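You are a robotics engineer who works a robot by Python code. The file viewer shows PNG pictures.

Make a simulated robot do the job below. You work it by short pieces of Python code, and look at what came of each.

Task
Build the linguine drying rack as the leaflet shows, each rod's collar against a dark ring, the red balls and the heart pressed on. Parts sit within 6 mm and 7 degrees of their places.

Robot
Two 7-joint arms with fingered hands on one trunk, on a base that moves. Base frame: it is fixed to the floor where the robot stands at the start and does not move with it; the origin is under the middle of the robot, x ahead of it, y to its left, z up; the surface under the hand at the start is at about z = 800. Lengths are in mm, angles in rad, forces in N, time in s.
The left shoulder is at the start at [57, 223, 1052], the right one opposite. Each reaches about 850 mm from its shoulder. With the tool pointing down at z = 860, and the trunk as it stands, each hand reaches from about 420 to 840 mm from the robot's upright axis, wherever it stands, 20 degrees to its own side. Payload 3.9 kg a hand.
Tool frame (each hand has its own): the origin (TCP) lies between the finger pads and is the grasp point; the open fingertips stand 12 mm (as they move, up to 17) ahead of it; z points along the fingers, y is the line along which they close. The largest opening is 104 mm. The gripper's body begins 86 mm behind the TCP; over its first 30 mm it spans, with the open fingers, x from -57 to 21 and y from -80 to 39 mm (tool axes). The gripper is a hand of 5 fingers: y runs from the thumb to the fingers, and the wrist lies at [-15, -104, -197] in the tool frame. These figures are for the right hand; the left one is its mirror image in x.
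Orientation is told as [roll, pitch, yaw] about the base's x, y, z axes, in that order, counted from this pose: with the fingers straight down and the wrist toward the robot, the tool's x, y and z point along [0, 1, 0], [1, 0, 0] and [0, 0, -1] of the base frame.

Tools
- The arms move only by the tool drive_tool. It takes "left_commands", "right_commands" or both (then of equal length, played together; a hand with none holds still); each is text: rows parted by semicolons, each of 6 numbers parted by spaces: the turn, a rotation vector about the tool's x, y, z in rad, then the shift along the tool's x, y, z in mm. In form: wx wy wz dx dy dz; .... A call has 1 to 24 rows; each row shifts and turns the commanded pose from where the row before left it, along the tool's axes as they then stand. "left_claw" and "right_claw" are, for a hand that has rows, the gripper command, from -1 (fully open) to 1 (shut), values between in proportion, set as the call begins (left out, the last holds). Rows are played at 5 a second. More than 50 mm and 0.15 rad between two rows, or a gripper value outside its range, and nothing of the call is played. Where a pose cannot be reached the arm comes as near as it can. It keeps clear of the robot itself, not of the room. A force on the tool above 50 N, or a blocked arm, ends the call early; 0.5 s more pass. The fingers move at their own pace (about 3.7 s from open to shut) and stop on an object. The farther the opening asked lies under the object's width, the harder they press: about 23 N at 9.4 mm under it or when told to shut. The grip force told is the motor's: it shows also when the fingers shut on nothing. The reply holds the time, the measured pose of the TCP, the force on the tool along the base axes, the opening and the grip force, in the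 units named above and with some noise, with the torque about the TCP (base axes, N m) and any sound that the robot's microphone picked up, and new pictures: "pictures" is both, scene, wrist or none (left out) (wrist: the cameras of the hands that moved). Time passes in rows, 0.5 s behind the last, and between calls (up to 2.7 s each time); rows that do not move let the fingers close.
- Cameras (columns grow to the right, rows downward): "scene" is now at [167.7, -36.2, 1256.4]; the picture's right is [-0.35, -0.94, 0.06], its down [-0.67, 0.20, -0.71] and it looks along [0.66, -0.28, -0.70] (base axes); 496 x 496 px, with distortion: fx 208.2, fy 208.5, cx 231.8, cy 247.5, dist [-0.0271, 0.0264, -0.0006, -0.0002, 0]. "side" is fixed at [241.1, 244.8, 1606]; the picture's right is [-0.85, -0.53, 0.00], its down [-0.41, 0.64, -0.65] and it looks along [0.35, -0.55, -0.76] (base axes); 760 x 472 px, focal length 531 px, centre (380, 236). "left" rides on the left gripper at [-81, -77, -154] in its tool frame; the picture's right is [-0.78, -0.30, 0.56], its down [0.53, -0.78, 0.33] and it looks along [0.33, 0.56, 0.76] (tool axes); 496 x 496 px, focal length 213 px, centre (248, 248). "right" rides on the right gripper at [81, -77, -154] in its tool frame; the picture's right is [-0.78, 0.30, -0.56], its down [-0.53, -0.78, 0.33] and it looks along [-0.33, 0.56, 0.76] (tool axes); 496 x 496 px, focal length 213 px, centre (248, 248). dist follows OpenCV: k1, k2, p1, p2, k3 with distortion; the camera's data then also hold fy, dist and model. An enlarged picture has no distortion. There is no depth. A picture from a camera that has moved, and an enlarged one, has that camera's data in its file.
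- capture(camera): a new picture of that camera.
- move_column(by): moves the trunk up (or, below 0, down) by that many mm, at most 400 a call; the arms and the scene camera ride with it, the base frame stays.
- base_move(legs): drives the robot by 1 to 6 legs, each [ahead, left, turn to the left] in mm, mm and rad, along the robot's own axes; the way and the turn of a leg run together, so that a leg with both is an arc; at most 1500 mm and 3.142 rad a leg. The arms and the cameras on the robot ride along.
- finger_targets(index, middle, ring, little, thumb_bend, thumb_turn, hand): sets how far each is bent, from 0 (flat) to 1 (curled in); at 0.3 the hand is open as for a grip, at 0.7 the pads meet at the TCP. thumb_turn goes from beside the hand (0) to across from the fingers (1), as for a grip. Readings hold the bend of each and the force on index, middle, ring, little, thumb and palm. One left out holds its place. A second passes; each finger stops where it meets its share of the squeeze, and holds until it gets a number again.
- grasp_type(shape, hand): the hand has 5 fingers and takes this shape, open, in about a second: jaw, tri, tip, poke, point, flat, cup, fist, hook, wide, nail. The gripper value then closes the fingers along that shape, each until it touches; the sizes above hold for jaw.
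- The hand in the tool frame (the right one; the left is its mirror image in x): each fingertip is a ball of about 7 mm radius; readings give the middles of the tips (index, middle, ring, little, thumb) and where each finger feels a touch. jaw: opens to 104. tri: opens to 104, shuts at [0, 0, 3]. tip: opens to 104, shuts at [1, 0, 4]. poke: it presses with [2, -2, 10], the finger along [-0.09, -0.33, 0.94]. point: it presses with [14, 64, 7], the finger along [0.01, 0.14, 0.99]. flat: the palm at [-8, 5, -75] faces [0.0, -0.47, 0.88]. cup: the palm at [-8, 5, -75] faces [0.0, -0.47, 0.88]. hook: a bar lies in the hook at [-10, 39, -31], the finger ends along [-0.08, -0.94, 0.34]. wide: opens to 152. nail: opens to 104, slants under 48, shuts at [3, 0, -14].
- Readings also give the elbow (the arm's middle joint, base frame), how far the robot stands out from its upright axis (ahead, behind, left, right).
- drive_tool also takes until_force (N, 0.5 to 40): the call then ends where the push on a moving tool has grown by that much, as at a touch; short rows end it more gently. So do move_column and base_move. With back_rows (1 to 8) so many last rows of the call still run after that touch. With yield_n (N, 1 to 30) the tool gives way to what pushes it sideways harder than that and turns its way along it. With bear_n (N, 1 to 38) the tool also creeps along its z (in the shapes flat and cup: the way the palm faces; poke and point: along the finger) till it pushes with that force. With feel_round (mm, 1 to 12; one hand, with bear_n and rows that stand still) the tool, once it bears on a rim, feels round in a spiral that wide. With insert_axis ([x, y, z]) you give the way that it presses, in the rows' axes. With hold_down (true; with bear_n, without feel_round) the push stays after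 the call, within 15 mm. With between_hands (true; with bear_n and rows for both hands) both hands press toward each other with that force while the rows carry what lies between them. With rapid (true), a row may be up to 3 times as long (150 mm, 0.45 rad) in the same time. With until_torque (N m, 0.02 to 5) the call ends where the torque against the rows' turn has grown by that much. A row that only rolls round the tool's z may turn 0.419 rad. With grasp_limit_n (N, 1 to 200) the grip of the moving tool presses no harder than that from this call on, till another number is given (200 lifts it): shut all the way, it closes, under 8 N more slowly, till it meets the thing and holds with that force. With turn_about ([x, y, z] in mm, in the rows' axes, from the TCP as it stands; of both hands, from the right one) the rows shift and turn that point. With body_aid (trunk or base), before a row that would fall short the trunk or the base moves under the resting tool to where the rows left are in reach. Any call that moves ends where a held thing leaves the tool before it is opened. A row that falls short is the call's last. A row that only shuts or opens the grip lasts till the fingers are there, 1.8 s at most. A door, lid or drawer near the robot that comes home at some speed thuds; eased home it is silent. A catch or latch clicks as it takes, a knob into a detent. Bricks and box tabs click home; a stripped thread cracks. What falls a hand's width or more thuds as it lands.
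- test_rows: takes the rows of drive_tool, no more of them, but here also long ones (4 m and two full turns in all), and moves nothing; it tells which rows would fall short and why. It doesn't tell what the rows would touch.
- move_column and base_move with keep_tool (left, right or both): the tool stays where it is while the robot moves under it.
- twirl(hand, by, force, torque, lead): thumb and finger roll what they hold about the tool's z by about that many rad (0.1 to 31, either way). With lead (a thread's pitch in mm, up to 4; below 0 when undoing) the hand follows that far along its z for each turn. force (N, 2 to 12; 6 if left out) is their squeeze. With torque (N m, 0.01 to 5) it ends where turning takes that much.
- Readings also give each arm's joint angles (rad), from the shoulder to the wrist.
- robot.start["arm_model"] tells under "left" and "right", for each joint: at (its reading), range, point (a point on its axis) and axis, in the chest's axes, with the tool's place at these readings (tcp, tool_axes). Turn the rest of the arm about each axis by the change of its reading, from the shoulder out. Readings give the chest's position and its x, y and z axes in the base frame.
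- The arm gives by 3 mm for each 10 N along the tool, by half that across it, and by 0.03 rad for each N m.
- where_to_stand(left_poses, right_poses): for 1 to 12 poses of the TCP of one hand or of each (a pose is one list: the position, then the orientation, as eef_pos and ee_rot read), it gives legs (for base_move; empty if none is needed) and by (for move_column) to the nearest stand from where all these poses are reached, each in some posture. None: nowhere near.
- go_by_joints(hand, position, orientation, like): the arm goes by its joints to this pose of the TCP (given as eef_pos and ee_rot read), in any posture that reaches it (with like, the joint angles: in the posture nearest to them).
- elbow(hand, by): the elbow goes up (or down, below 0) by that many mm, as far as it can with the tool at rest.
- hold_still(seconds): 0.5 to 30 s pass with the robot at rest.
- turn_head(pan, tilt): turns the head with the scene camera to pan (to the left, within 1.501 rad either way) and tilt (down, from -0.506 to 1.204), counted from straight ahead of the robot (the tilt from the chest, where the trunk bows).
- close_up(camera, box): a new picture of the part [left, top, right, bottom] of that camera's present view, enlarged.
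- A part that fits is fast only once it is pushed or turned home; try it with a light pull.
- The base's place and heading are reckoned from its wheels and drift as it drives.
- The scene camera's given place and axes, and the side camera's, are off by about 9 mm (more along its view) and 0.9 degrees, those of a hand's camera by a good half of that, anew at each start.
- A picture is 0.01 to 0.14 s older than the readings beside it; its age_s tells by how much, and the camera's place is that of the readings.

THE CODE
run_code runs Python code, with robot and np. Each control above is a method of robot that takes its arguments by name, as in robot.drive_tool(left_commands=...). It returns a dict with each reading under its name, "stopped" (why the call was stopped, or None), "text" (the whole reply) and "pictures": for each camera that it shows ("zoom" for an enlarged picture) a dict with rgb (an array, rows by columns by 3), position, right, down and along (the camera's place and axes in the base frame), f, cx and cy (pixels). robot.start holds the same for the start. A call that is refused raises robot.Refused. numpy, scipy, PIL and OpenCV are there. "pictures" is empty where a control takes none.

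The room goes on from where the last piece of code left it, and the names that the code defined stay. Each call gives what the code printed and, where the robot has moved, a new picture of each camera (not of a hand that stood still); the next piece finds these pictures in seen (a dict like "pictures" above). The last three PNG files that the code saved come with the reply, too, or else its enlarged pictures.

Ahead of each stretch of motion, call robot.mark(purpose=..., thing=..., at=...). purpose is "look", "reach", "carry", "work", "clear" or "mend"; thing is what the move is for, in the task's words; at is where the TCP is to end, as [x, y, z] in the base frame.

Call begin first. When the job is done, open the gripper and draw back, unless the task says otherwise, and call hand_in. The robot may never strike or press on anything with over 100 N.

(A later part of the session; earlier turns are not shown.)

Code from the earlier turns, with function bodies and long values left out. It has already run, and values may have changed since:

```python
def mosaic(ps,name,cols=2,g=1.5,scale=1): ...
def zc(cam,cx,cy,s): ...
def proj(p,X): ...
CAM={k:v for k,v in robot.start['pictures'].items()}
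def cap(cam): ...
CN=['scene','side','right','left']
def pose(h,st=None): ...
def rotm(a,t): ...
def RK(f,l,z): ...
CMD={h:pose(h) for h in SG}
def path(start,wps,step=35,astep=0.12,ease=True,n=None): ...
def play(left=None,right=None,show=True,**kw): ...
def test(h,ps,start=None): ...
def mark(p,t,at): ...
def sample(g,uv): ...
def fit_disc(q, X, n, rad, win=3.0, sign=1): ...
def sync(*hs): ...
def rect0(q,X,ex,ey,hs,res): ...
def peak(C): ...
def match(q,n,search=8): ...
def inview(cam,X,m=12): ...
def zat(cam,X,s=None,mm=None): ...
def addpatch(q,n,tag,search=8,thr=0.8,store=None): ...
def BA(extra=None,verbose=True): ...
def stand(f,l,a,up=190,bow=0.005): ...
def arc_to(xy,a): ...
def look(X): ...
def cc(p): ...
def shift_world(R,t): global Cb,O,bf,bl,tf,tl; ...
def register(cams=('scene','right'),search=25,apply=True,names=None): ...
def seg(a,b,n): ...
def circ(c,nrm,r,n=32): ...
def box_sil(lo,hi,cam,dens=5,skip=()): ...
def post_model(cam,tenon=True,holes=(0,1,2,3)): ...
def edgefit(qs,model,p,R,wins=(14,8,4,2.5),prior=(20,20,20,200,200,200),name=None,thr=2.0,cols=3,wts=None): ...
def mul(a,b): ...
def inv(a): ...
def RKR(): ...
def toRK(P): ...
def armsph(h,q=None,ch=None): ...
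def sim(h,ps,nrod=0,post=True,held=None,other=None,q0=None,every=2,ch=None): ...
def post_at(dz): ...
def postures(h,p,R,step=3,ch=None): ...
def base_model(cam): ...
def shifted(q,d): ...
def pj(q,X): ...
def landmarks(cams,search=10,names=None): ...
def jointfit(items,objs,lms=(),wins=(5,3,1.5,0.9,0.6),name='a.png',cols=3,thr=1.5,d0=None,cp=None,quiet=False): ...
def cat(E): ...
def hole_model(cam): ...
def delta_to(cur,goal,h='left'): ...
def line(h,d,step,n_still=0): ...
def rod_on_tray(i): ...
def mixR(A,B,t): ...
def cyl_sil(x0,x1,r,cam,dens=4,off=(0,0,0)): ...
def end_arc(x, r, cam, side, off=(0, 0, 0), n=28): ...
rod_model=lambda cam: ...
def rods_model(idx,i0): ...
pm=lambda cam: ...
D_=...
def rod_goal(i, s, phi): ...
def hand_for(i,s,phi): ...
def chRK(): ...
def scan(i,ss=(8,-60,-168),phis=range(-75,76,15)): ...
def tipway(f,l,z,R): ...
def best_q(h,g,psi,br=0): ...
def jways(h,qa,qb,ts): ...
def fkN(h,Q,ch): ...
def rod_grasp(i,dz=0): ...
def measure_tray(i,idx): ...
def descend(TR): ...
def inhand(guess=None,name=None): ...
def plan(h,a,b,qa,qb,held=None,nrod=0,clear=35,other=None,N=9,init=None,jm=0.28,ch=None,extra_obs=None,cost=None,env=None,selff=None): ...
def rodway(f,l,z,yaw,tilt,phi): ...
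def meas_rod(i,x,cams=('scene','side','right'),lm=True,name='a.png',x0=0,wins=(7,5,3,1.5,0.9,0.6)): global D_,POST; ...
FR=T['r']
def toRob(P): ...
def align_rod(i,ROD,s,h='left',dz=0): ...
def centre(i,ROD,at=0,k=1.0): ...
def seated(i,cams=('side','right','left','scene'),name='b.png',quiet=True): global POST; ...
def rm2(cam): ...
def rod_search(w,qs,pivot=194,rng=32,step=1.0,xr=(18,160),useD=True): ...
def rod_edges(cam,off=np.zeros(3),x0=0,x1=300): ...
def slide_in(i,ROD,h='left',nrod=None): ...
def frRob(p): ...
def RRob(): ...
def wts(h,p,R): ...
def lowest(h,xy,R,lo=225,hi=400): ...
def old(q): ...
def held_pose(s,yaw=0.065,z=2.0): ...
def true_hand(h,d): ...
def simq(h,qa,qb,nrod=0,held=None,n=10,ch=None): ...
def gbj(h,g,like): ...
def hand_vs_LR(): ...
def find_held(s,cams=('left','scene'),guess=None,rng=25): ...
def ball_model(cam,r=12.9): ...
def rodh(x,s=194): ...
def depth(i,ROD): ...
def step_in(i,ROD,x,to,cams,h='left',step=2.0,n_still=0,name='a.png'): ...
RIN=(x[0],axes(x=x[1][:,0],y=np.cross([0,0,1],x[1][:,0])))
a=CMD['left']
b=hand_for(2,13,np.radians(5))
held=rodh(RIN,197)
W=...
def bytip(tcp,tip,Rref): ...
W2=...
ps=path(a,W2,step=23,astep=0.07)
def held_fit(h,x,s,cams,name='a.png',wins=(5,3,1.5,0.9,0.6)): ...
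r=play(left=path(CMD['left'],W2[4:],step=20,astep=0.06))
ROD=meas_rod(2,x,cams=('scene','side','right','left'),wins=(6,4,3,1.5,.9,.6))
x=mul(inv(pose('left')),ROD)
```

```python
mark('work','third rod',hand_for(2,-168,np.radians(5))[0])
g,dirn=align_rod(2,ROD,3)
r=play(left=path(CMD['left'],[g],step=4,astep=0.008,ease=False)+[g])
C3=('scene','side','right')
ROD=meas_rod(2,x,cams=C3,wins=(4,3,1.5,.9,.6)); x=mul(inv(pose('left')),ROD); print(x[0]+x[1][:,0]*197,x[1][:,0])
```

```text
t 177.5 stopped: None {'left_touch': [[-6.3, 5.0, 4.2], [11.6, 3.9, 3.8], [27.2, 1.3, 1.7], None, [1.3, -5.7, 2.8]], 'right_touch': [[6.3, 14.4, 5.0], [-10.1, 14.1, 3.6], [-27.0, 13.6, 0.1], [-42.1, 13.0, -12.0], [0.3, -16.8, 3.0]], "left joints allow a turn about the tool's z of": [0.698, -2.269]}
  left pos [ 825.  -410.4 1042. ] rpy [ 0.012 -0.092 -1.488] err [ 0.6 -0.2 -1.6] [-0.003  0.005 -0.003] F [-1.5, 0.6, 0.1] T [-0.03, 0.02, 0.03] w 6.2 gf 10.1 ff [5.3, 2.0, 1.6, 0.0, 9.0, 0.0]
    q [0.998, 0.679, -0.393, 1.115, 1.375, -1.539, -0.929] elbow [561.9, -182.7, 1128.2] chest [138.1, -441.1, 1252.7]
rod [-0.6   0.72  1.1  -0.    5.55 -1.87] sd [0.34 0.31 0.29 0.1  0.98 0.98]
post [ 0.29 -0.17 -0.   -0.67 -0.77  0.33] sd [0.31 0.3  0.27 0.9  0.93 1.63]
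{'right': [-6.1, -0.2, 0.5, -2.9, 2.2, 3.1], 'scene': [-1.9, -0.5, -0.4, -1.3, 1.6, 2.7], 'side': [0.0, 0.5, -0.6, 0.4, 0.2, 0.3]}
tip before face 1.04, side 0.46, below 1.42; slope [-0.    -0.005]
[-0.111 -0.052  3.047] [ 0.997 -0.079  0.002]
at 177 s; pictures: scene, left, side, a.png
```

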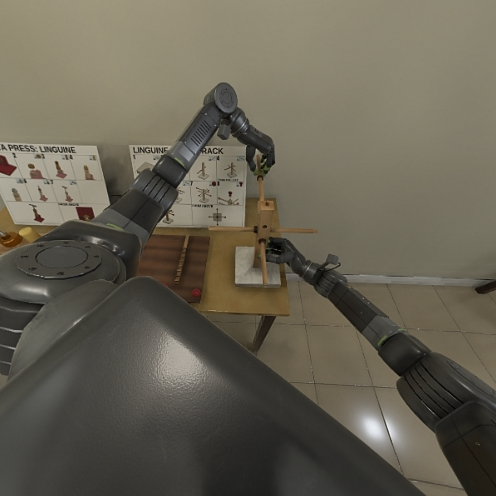

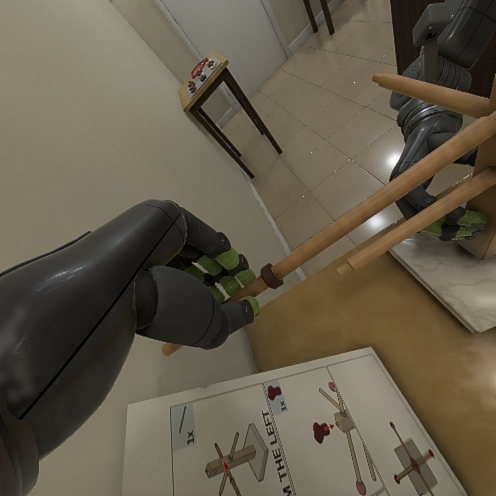

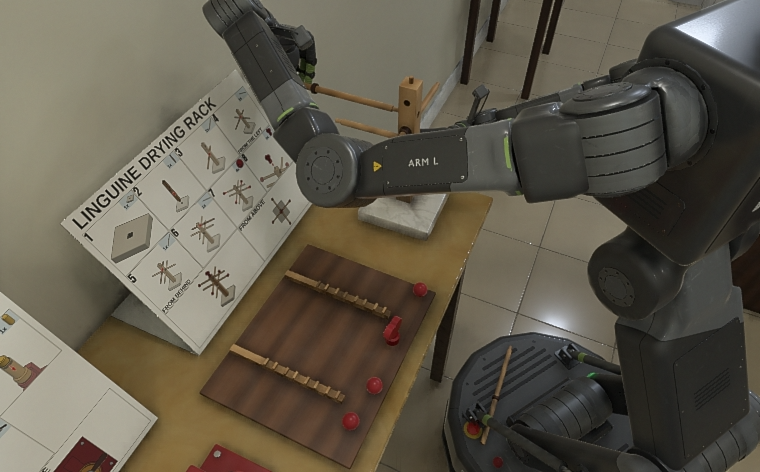

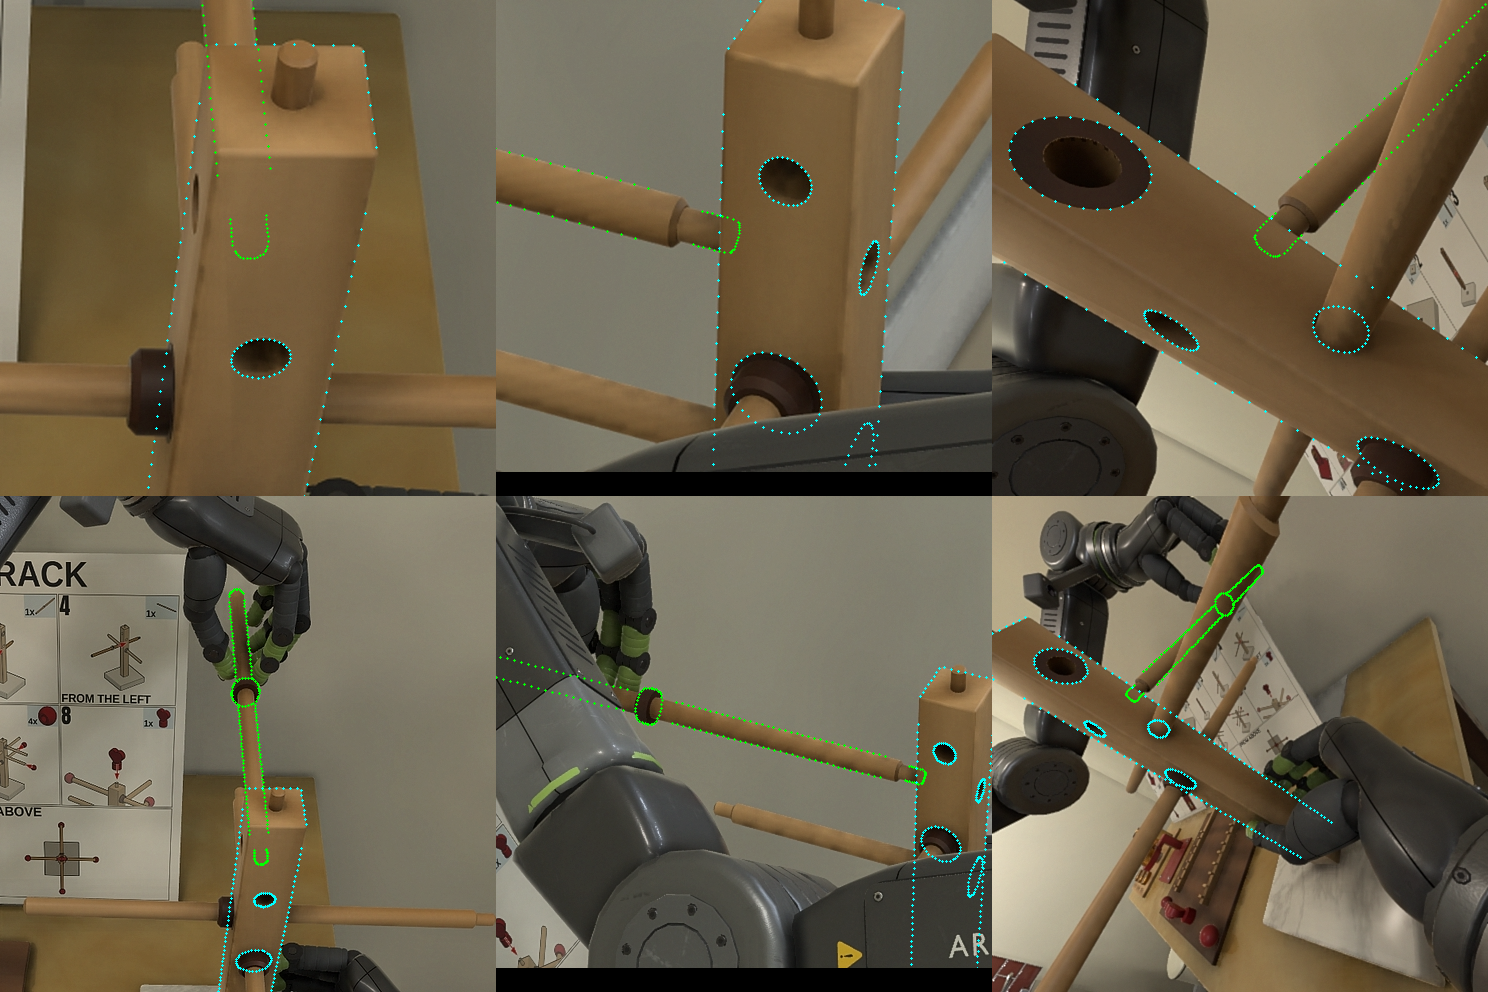

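```python
r,ROD,x=step_in(2,ROD,x,9,C3,step=2.0,n_still=1)
```

```text
t 179.1 stopped: None {'left_touch': [[-6.0, 4.5, 4.4], [10.6, 3.6, 4.5], [27.1, 1.9, 1.7], None, [1.1, -6.9, 2.5]], 'right_touch': [[5.4, 13.3, 3.5], [-11.1, 13.8, 3.6], [-26.9, 14.2, -0.6], [-42.5, 13.1, -11.5], [0.1, -17.7, 3.2]], "left joints allow a turn about the tool's z of": [0.873, -3.491]}
  left pos [ 815.9 -411.6 1043.4] rpy [ 0.012 -0.092 -1.488] err [ 1.4 -0.3 -1.6] [-0.003  0.005 -0.003] F [1.0, 1.0, 0.1] T [0.0, 0.0, 0.03] w 6.2 gf 9.7 ff [5.3, 2.0, 1.6, 0.0, 9.0, 0.0]
    q [0.967, 0.693, -0.384, 1.176, 1.382, -1.539, -0.894] elbow [556.6, -174.0, 1118.3] chest [138.1, -441.1, 1252.7]
rod [-0.3  -1.02  0.49  0.   -0.19  1.06] sd [0.35 0.32 0.29 0.1  0.99 1.  ]
post [-0.13 -0.01  0.16 -0.19  0.56  0.22] sd [0.3  0.3  0.27 0.82 0.85 1.59]
{'right': [-5.8, -1.3, -0.3, -2.0, 4.1, 3.9], 'scene': [-1.8, -0.8, -0.2, -1.6, 1.4, 2.6], 'side': [0.1, 0.7, -0.7, 0.6, 0.1, 0.3]}
tip before face -8.41, side -0.77, below 0.79; slope [ 0.001 -0.006]
in hand [-196.867   14.581    3.121] [ 0.997 -0.078  0.002]
at 179 s; pictures: scene, left, side, a.png
```

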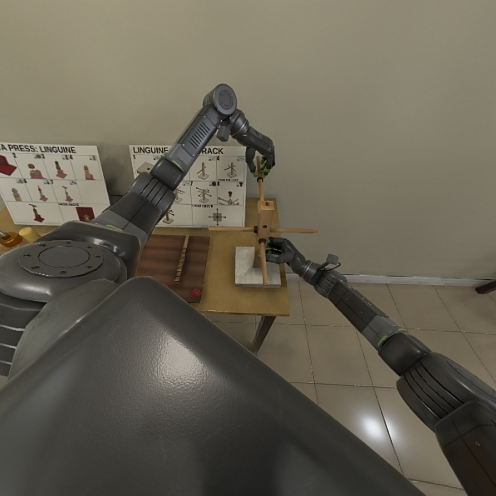

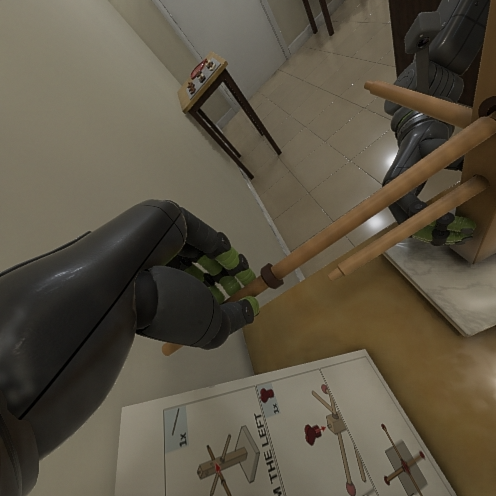

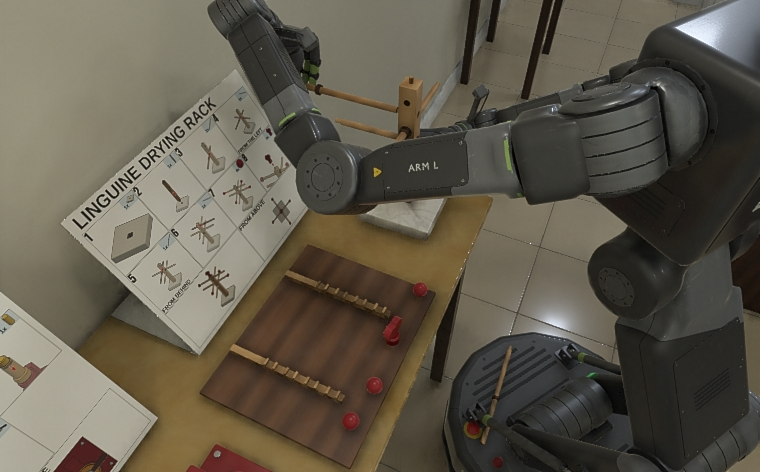

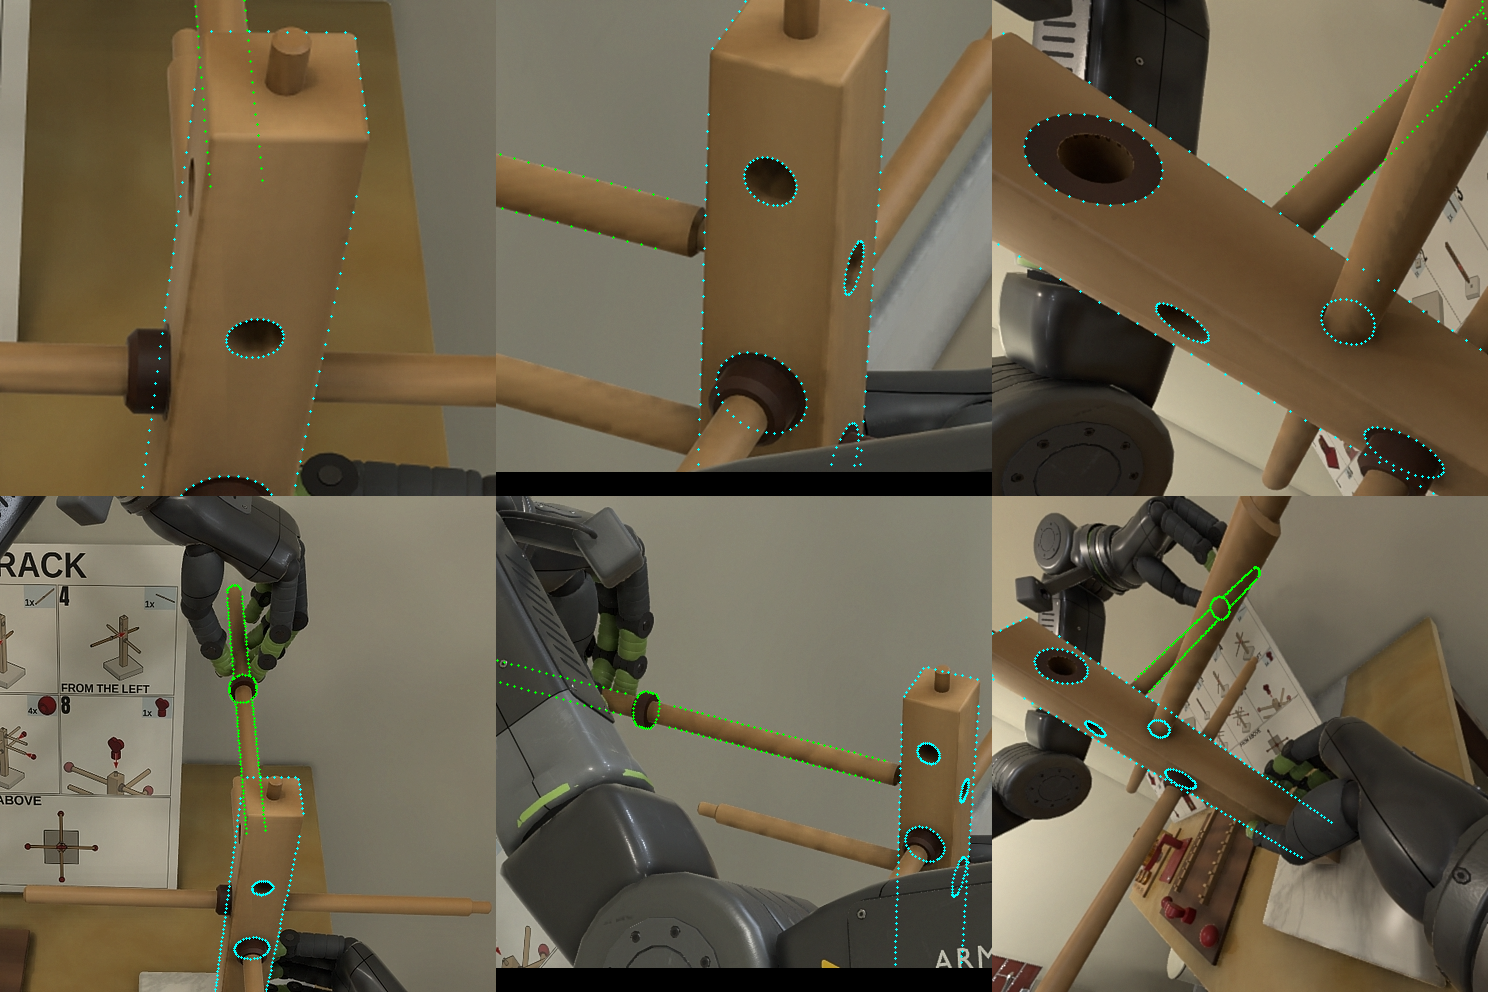

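```python
ROD=(ROD[0]+0.3*centre(2,ROD,13),ROD[1])
r,ROD,x=step_in(2,ROD,x,15.5,C3,step=1.5,n_still=1,name=None)
mosaic([zat(c,rod_goal(2,0,0)[0],mm=100) for c in ('side','left')],'a.png')
```

```text
t 180.7 stopped: None {'left_touch': [[-6.2, 4.6, 4.1], [11.0, 3.9, 3.8], [26.9, 0.9, 2.2], None, [-0.2, -7.5, 4.0]], 'right_touch': [[5.4, 13.6, 3.6], [-11.5, 13.5, 4.2], [-27.3, 13.8, 0.1], [-42.5, 12.6, -12.0], [0.0, -18.3, 2.1]], "left joints allow a turn about the tool's z of": [0.873, -3.665]}
  left pos [ 808.9 -413.6 1043.4] rpy [ 0.012 -0.092 -1.488] err [ 1.4 -0.6 -2.1] [-0.003  0.005 -0.003] F [-0.6, -1.2, -0.5] T [0.01, 0.0, 0.03] w 6.2 gf 10.0 ff [5.5, 1.8, 1.4, 0.0, 8.9, 0.1]
    q [0.948, 0.702, -0.377, 1.22, 1.386, -1.539, -0.867] elbow [553.6, -169.2, 1117.5] chest [138.1, -441.1, 1252.7]
rod [-0.24  0.6  -1.12  0.    0.72 -3.56] sd [0.36 0.32 0.29 0.1  1.02 0.99]
post [-0.03  0.07  0.09 -0.09 -0.27 -0.21] sd [0.3  0.29 0.27 0.81 0.85 1.57]
{'right': [-5.7, -1.2, -0.3, -1.5, 3.0, 3.4], 'scene': [-1.9, -0.9, -0.1, -1.7, 1.4, 2.6], 'side': [0.2, 0.7, -0.7, 0.7, 0.1, 0.2]}
tip before face -15.80, side 0.65, below -0.27; slope [-0.003 -0.006]
in hand [-197.059   15.193    2.003] [ 0.997 -0.082  0.002]
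at 181 s; pictures: scene, left, side, a.png
```

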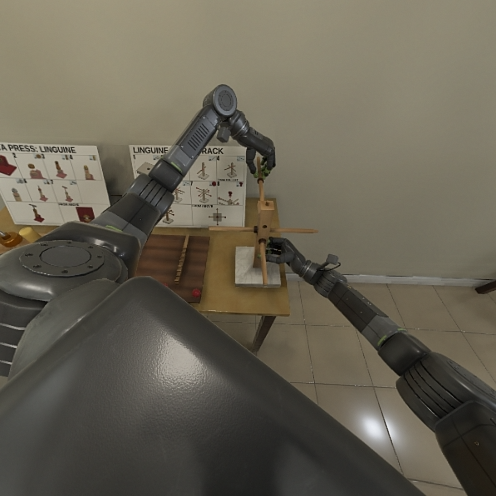

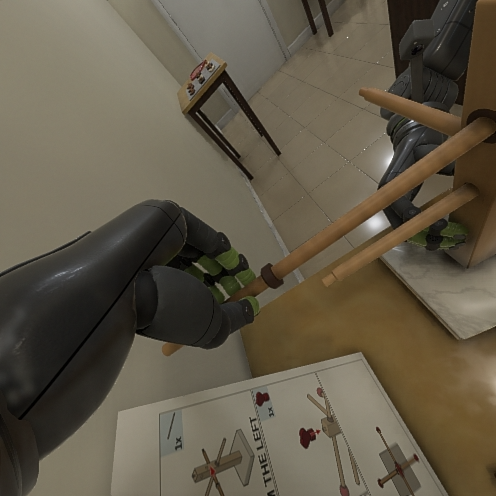

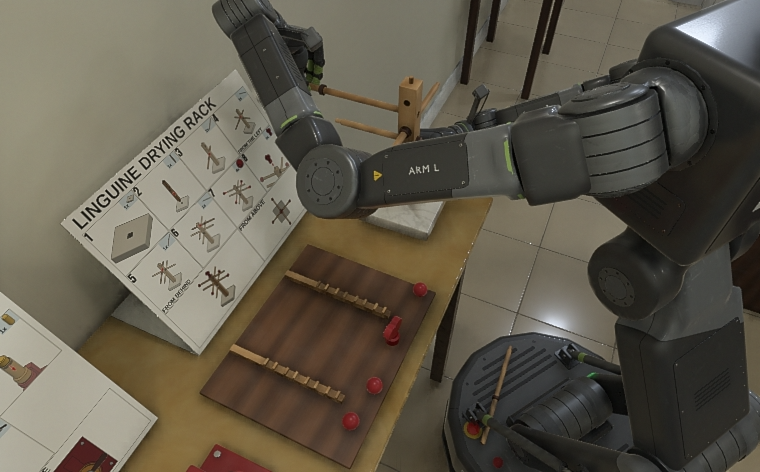

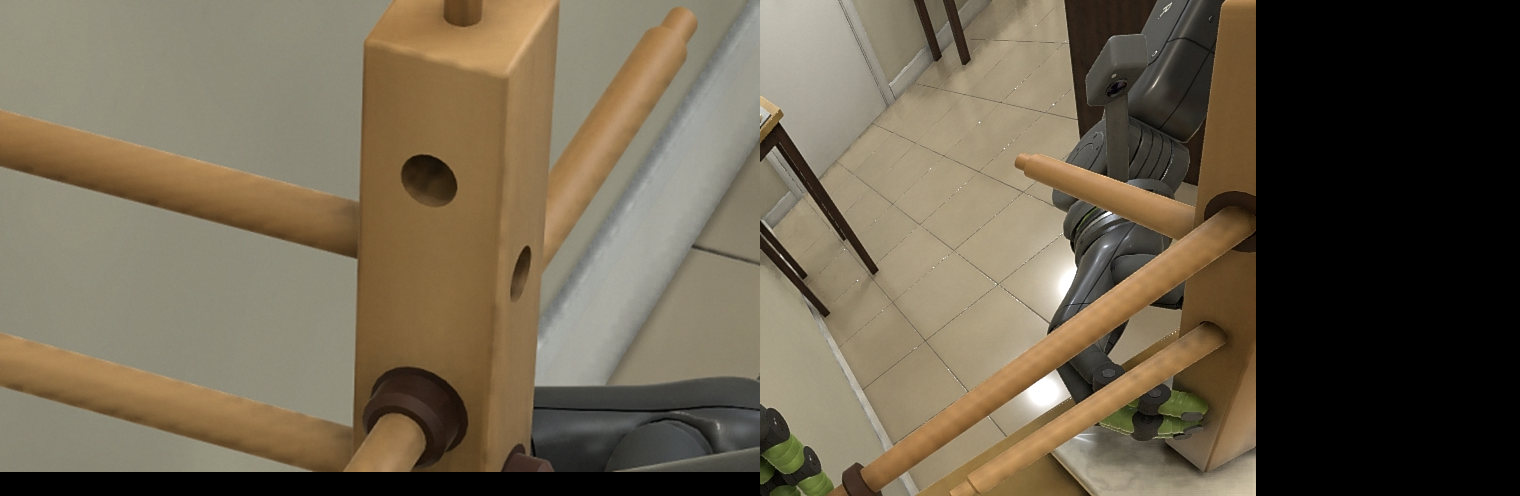

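```python
dirn=-rod_goal(2,0,0)[1][:,0]; c0=CMD['left']; e=centre(2,ROD,197)
full=path(c0,[(c0[0]+e+dirn*(168-depth(2,ROD)),c0[1])],step=25,ease=False); sim('left',full,nrod=2,every=1); ok=test('left',full)
if ok:
    ps=path(c0,[(c0[0]+e+dirn*(110-depth(2,ROD)),c0[1])],step=4.5)
    r=play(left=ps,until_force=2.5)
    ROD=meas_rod(2,x,cams=C3,wins=(4,3,1.5,.9,.6)); x=mul(inv(pose('left')),ROD); print(x[0]+x[1][:,0]*197,x[1][:,0])
```

```text
0 [ 175.    1. 1045.] [ 0.89  0.73 -0.37  1.34  1.4  -1.52 -0.79] m0.48  [(48, 'rod1', 10), (99, 'self', 0), (101, 'leaf', 9)]
1 [ 153.    1. 1045.] [ 0.84  0.76 -0.37  1.45  1.41 -1.51 -0.72] m0.50  [(45, 'rod1', 10), (99, 'self', 0), (109, 'post', 22)]
2 [ 132.    1. 1045.] [ 0.79  0.78 -0.36  1.56  1.42 -1.49 -0.65] m0.52  [(45, 'rod1', 10), (91, 'post', 16), (99, 'self', 0)]
3 [ 110.    1. 1045.] [ 0.75  0.81 -0.36  1.66  1.43 -1.47 -0.59] m0.54  [(45, 'rod1', 10), (70, 'post', 16), (92, 'rod2', 6)]
4 [  88.    1. 1045.] [ 0.7   0.83 -0.36  1.75  1.43 -1.45 -0.53] m0.56  [(45, 'rod1', 10), (49, 'post', 16), (71, 'rod2', 6)]
5 [  66.    1. 1045.] [ 0.67  0.86 -0.36  1.84  1.43 -1.43 -0.47] m0.58  [(28, 'post', 16), (45, 'rod1', 10), (51, 'rod2', 6)]
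6 [  45.    1. 1045.] [ 0.63  0.88 -0.36  1.93  1.42 -1.41 -0.4 ] m0.59  [(8, 'post', 11), (33, 'rod2', 6), (44, 'rod1', 10)]
every row is in reach
t 185.6 stopped: None {'left_touch': [[-5.9, 5.6, 4.2], [10.8, 3.5, 4.1], [26.9, 2.0, 2.8], None, [0.1, -6.4, 2.1]], 'right_touch': [[6.1, 14.2, 3.4], [-10.8, 14.0, 3.9], [-27.7, 15.0, -0.4], [-43.2, 12.7, -11.3], [-0.1, -18.1, 3.9]], "left joints allow a turn about the tool's z of": [2.443, -3.316]}
  left pos [ 715.2 -427.3 1042.5] rpy [ 0.014 -0.092 -1.488] err [ 0.6  0.9 -1.8] [-0.003  0.003 -0.003] F [-0.6, 0.6, -0.1] T [-0.01, -0.03, -0.01] w 6.2 gf 10.3 ff [5.6, 2.0, 1.5, 0.1, 8.9, 0.0]
    q [0.709, 0.794, -0.309, 1.691, 1.408, -1.497, -0.581] elbow [520.3, -126.2, 1086.4] chest [137.9, -441.4, 1252.5]
rod [ 1.34  1.2  -1.02  0.   -1.83 -1.01] sd [0.31 0.37 0.34 0.1  0.93 0.92]
post [-0.13  0.06  0.18  0.46  0.64 -0.38] sd [0.3  0.28 0.28 0.73 0.77 1.67]
{'right': [-6.3, -1.4, -0.5, -2.9, 5.7, 4.6], 'scene': [-2.0, -0.6, -0.5, -1.2, 1.6, 2.7], 'side': [0.2, 0.8, -0.8, 0.9, 0.1, 0.2]}
tip before face -109.14, side 0.14, below 0.42; slope [-0.004 -0.007]
[ 0.698 -0.044  1.658] [ 0.997 -0.083  0.003]
at 186 s; pictures: scene, left, side, a.png
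```

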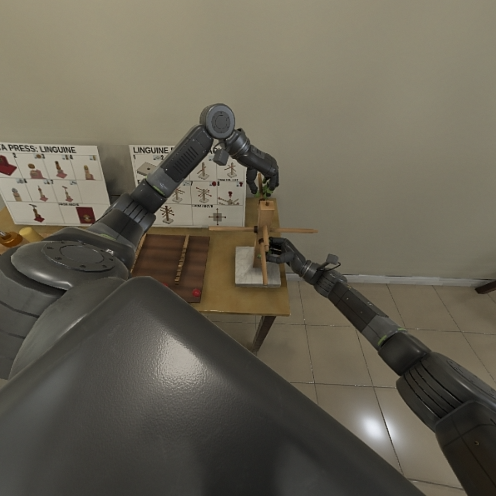

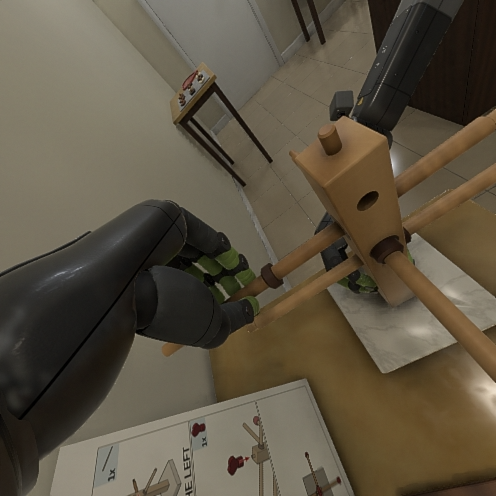

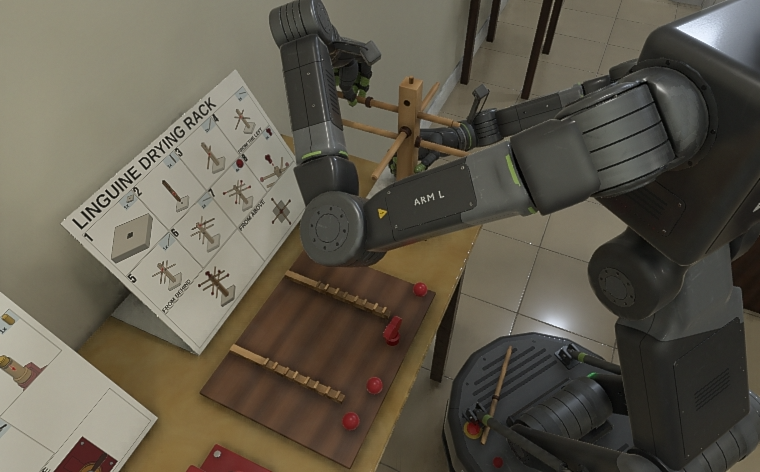

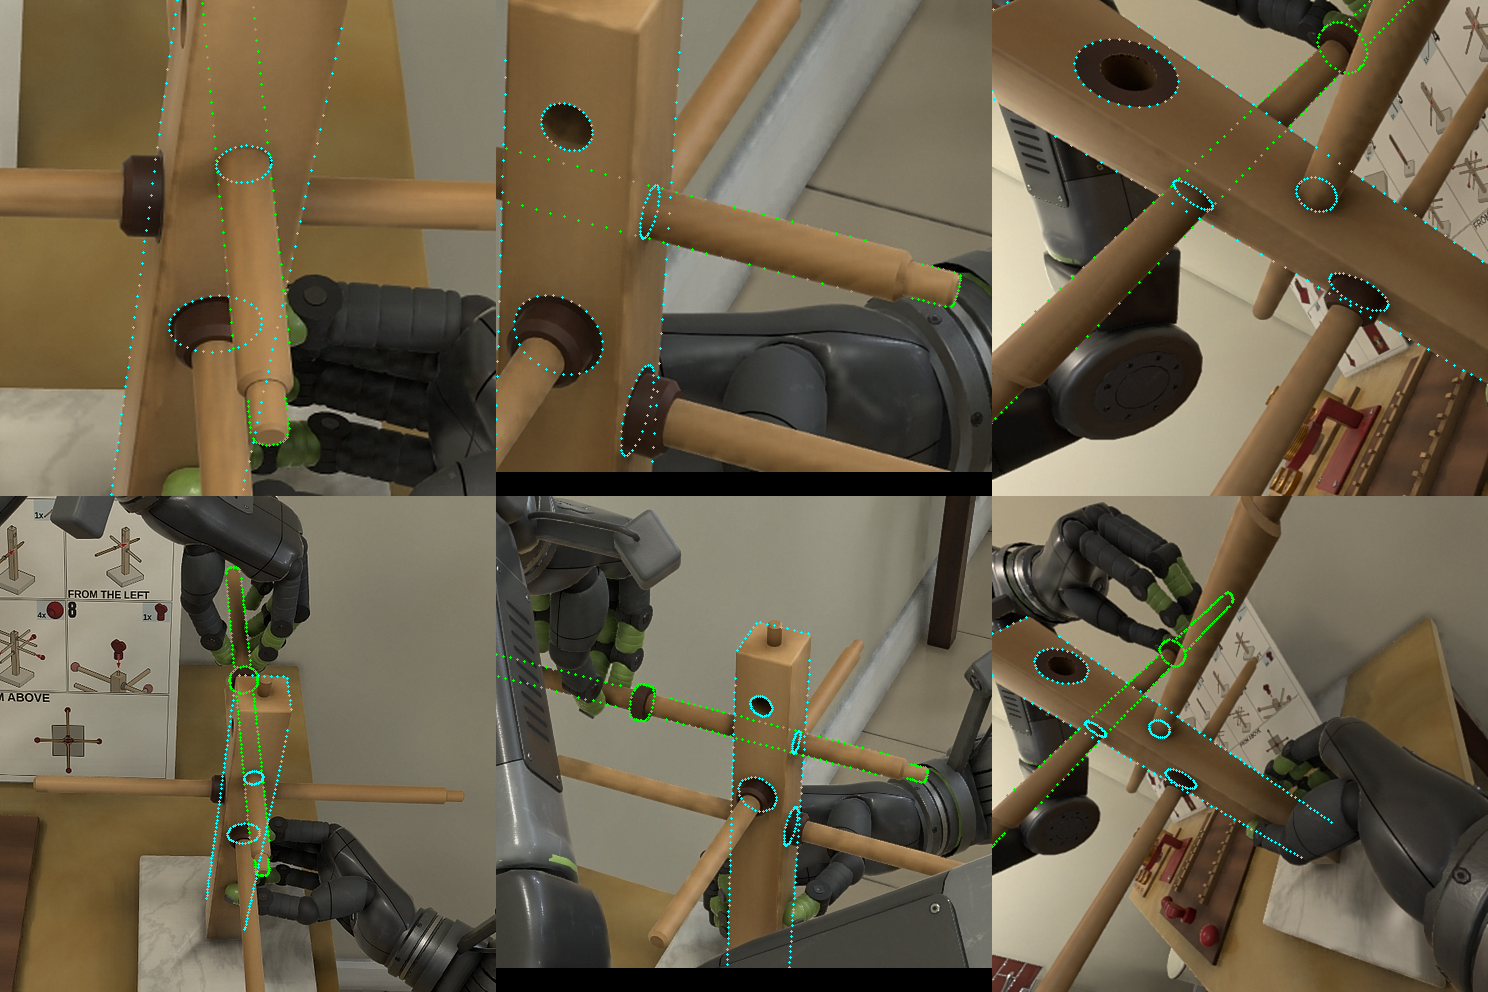

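```python
dirn=-rod_goal(2,0,0)[1][:,0]; c0=CMD['left']; e=centre(2,ROD,160); d0=depth(2,ROD)
g1=(c0[0]+e+dirn*(163-d0),c0[1]); g2=(c0[0]+e+dirn*(170.5-d0),c0[1])
r=play(left=path(c0,[g1],step=4.5)+path(g1,[g2],step=1.6,ease=False)+[g2],until_force=3.5)
seated(2)
```

```text
t 190.2 stopped: stopped in row 20 (left hand): the force on the tool changed by as much as was asked; the commanded pose now lies on the row's line, as far along as the tool got {'left_touch': [[-6.0, 6.2, 4.2], [9.8, 4.0, 3.1], [26.1, 2.7, 1.4], None, [0.9, -6.9, 2.3]], 'right_touch': [[7.6, 14.0, 4.4], [-11.1, 13.3, 3.8], [-26.9, 13.7, 0.1], [-41.8, 12.1, -11.9], [0.0, -18.2, 3.0]], "left joints allow a turn about the tool's z of": [2.793, -2.967], 'stopped in row 20 (left hand)': "the force on the tool changed by as much as was asked; the commanded pose now lies on the row's line, as far along as the tool got"}
  left pos [ 657.5 -437.6 1043.4] rpy [ 0.012 -0.092 -1.488] err [ 3.4  1.  -0.5] [-0.003  0.005 -0.003] F [1.8, -1.5, -1.6] T [0.02, -0.01, 0.02] w 5.9 gf 9.9 ff [5.8, 2.7, 0.8, 0.0, 8.9, 0.0]
    q [0.597, 0.833, -0.281, 1.934, 1.395, -1.468, -0.414] elbow [501.8, -107.4, 1078.0] chest [138.3, -441.4, 1252.5]
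rod 3 gap [ 1.31 -0.3  -0.48] slope [ 0.002 -0.014] post [ -0.685   0.403 830.414] [-0.002  0.004  0.001]
at 190 s; pictures: scene, left, side, b.png
```

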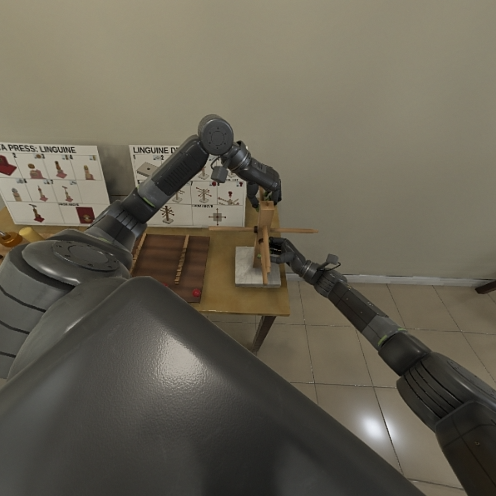

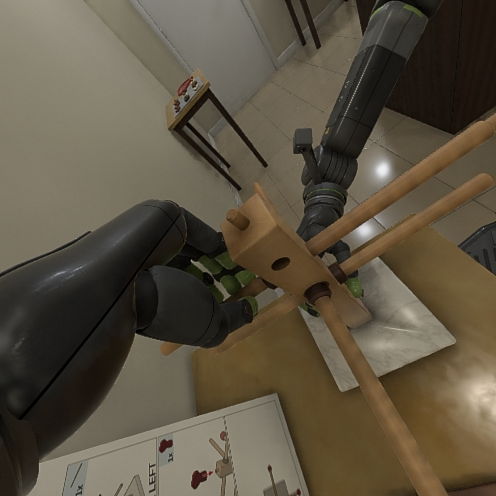

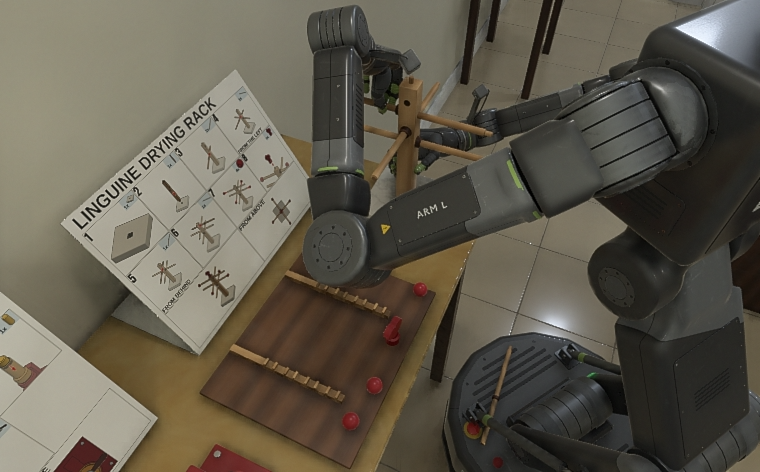

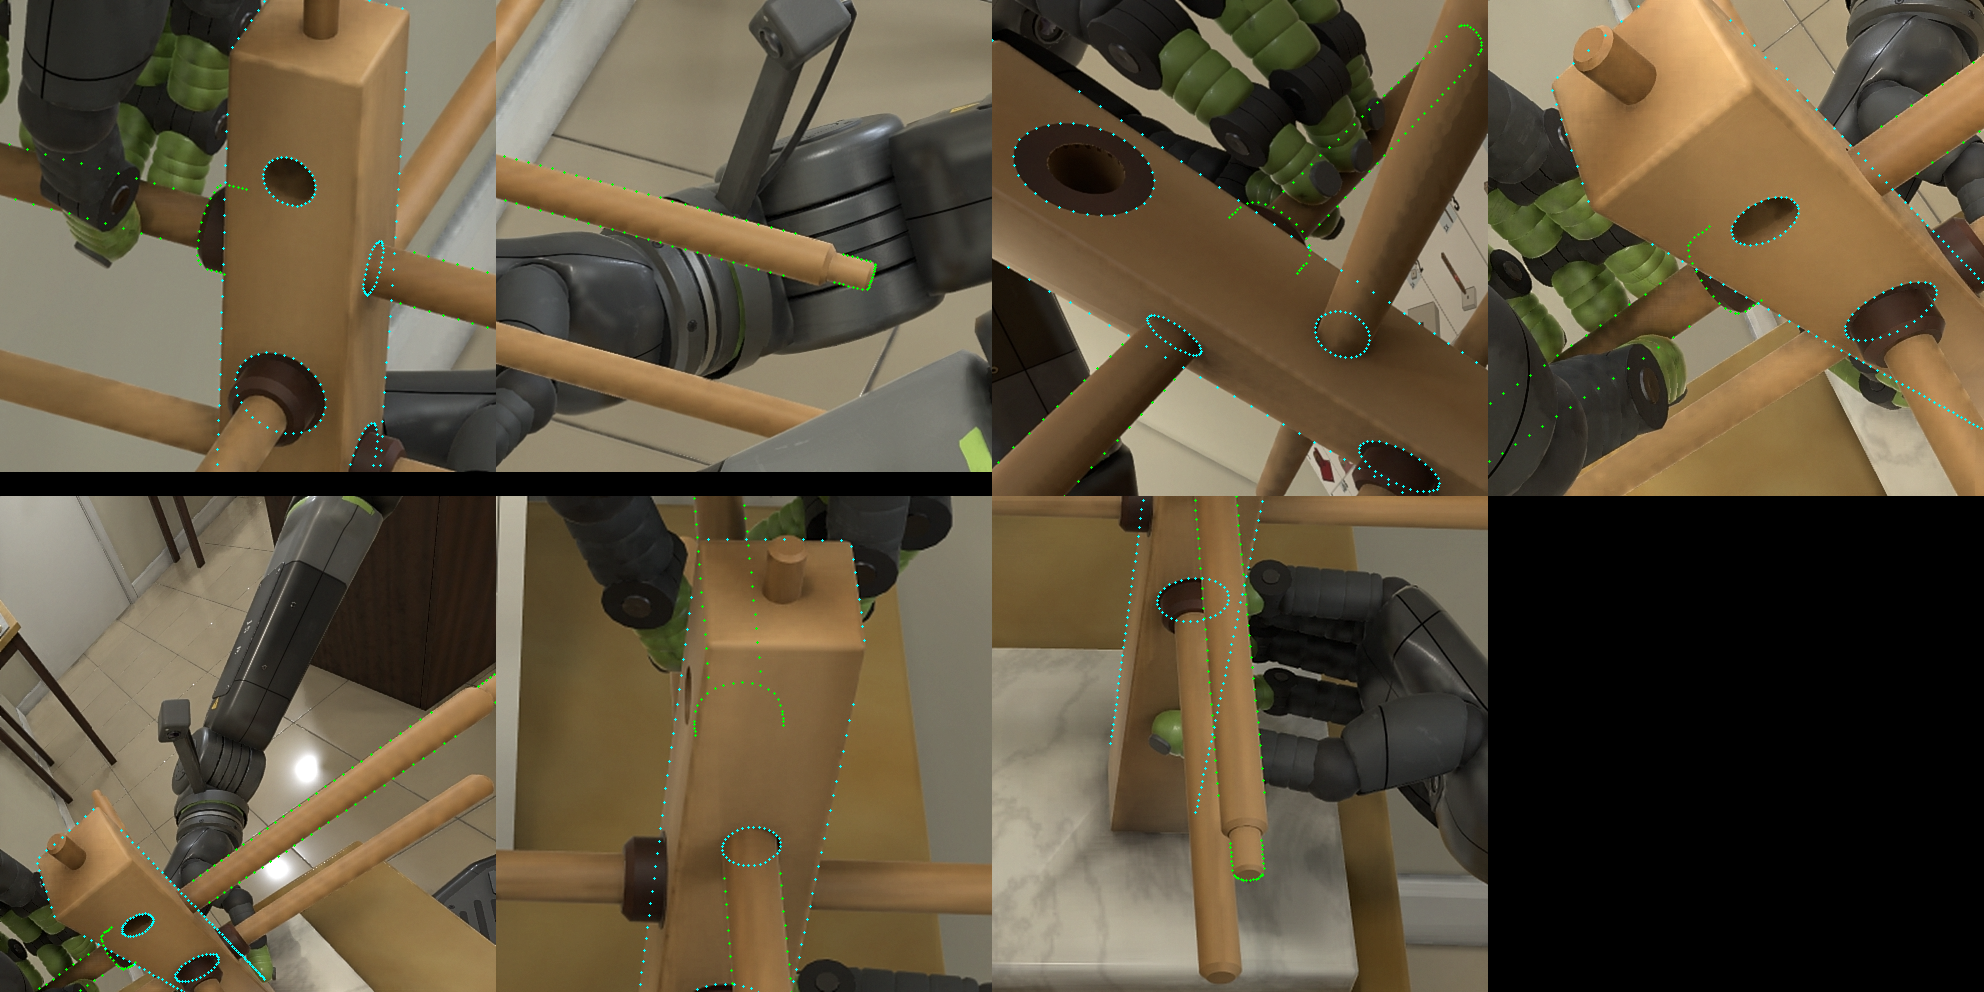

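```python
cap('side')
q1=zc('side',520,400,144); q2=zc('side',490,432,80); q3=zc('side',505,375,80)
mosaic([q1,q2,q3],'a.png',cols=2,g=1.8)
print(toRob(FR[0]),toRob(FR[0]+FR[1][:,0]*300), toRob(cc(CAM['side'])['position']))
```

```text
[209.889 -58.079 246.255] [ 37.008 186.879 256.656] [-228.76   655.532 1607.982]
at 190 s; pictures: a.png
```

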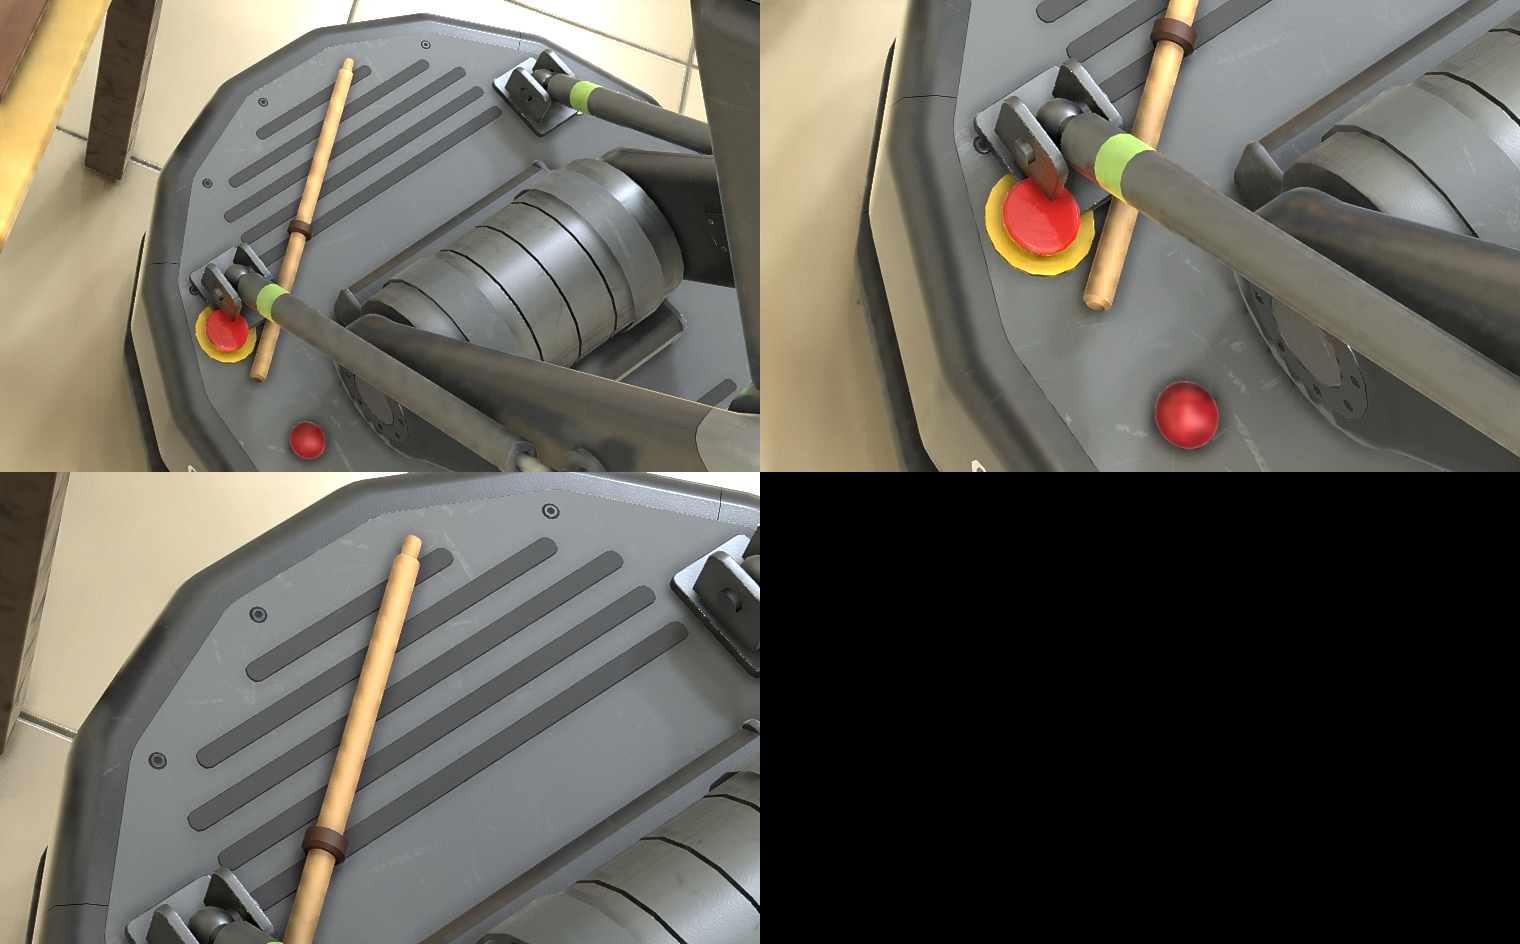

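```python
s0=robot.start; print(s0['chest position'],s0['chest axes'],s0['trunk travel left (down, up)'],s0['stands out'],s0['left_joint angles'])
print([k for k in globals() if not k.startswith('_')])
cap('left'); print(proj(cc(CAM['left']),FR[0]))
mosaic([zc('left',470,245,50)],'a.png',g=1.8,cols=1)
```

```text
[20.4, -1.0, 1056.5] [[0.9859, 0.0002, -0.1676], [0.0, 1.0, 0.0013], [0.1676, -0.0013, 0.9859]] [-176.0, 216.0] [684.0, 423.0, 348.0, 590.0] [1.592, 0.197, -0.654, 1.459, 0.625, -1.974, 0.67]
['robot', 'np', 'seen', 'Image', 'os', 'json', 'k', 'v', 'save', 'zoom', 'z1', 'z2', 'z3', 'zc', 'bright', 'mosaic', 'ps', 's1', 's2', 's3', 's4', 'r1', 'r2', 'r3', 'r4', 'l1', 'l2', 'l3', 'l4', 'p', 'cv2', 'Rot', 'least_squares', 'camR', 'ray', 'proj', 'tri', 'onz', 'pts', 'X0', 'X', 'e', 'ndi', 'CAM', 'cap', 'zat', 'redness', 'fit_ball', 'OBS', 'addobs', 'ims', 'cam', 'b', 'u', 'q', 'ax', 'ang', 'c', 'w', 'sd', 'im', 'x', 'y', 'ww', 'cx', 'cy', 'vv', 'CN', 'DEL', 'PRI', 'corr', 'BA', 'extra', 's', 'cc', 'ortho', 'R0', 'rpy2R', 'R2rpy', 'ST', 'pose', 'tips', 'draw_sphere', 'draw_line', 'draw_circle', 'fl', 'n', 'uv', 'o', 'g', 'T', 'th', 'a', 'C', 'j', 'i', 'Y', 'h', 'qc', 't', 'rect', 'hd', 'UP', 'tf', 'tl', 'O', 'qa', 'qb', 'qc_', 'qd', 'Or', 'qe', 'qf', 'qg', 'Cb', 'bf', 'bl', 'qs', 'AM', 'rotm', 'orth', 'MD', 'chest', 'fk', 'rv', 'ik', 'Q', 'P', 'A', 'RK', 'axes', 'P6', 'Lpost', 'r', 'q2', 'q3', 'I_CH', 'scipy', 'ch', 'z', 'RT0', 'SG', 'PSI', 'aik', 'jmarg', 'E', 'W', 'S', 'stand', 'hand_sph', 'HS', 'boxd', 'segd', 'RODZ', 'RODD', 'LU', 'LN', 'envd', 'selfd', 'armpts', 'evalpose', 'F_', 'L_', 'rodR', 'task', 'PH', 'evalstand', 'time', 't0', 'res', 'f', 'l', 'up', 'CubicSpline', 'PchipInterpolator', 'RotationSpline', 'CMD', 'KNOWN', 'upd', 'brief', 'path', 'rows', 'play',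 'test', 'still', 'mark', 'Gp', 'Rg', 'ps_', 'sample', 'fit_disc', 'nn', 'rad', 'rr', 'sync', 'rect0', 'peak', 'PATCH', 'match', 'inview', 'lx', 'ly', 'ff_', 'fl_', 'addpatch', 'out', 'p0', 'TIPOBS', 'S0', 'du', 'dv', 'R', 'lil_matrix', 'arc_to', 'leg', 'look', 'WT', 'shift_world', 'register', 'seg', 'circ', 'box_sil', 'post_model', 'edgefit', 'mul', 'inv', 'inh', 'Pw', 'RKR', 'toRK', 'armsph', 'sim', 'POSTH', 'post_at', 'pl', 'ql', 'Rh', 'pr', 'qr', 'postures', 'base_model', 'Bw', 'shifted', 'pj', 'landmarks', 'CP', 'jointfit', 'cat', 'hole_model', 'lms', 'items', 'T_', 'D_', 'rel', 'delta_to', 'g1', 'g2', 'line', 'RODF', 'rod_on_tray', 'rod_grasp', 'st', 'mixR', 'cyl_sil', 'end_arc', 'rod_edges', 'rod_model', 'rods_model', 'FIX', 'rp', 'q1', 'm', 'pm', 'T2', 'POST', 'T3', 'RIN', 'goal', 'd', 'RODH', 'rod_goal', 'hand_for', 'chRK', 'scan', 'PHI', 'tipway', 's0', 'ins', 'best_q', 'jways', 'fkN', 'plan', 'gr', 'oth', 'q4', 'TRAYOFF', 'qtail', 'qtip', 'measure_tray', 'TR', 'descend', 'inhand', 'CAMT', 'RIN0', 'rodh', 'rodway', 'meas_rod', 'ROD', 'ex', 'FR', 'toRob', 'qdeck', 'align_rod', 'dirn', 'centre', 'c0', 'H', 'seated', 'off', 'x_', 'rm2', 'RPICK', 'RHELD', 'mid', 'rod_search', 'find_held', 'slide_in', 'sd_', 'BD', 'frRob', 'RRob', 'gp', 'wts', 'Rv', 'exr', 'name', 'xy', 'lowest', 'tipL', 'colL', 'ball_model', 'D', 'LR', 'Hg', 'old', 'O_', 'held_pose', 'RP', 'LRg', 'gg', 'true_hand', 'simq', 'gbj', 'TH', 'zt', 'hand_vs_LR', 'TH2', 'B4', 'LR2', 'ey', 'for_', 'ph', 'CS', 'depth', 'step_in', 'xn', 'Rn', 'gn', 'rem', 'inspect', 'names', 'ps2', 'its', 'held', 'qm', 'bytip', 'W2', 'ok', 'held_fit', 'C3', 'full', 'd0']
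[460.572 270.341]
at 190 s; pictures: a.png
```

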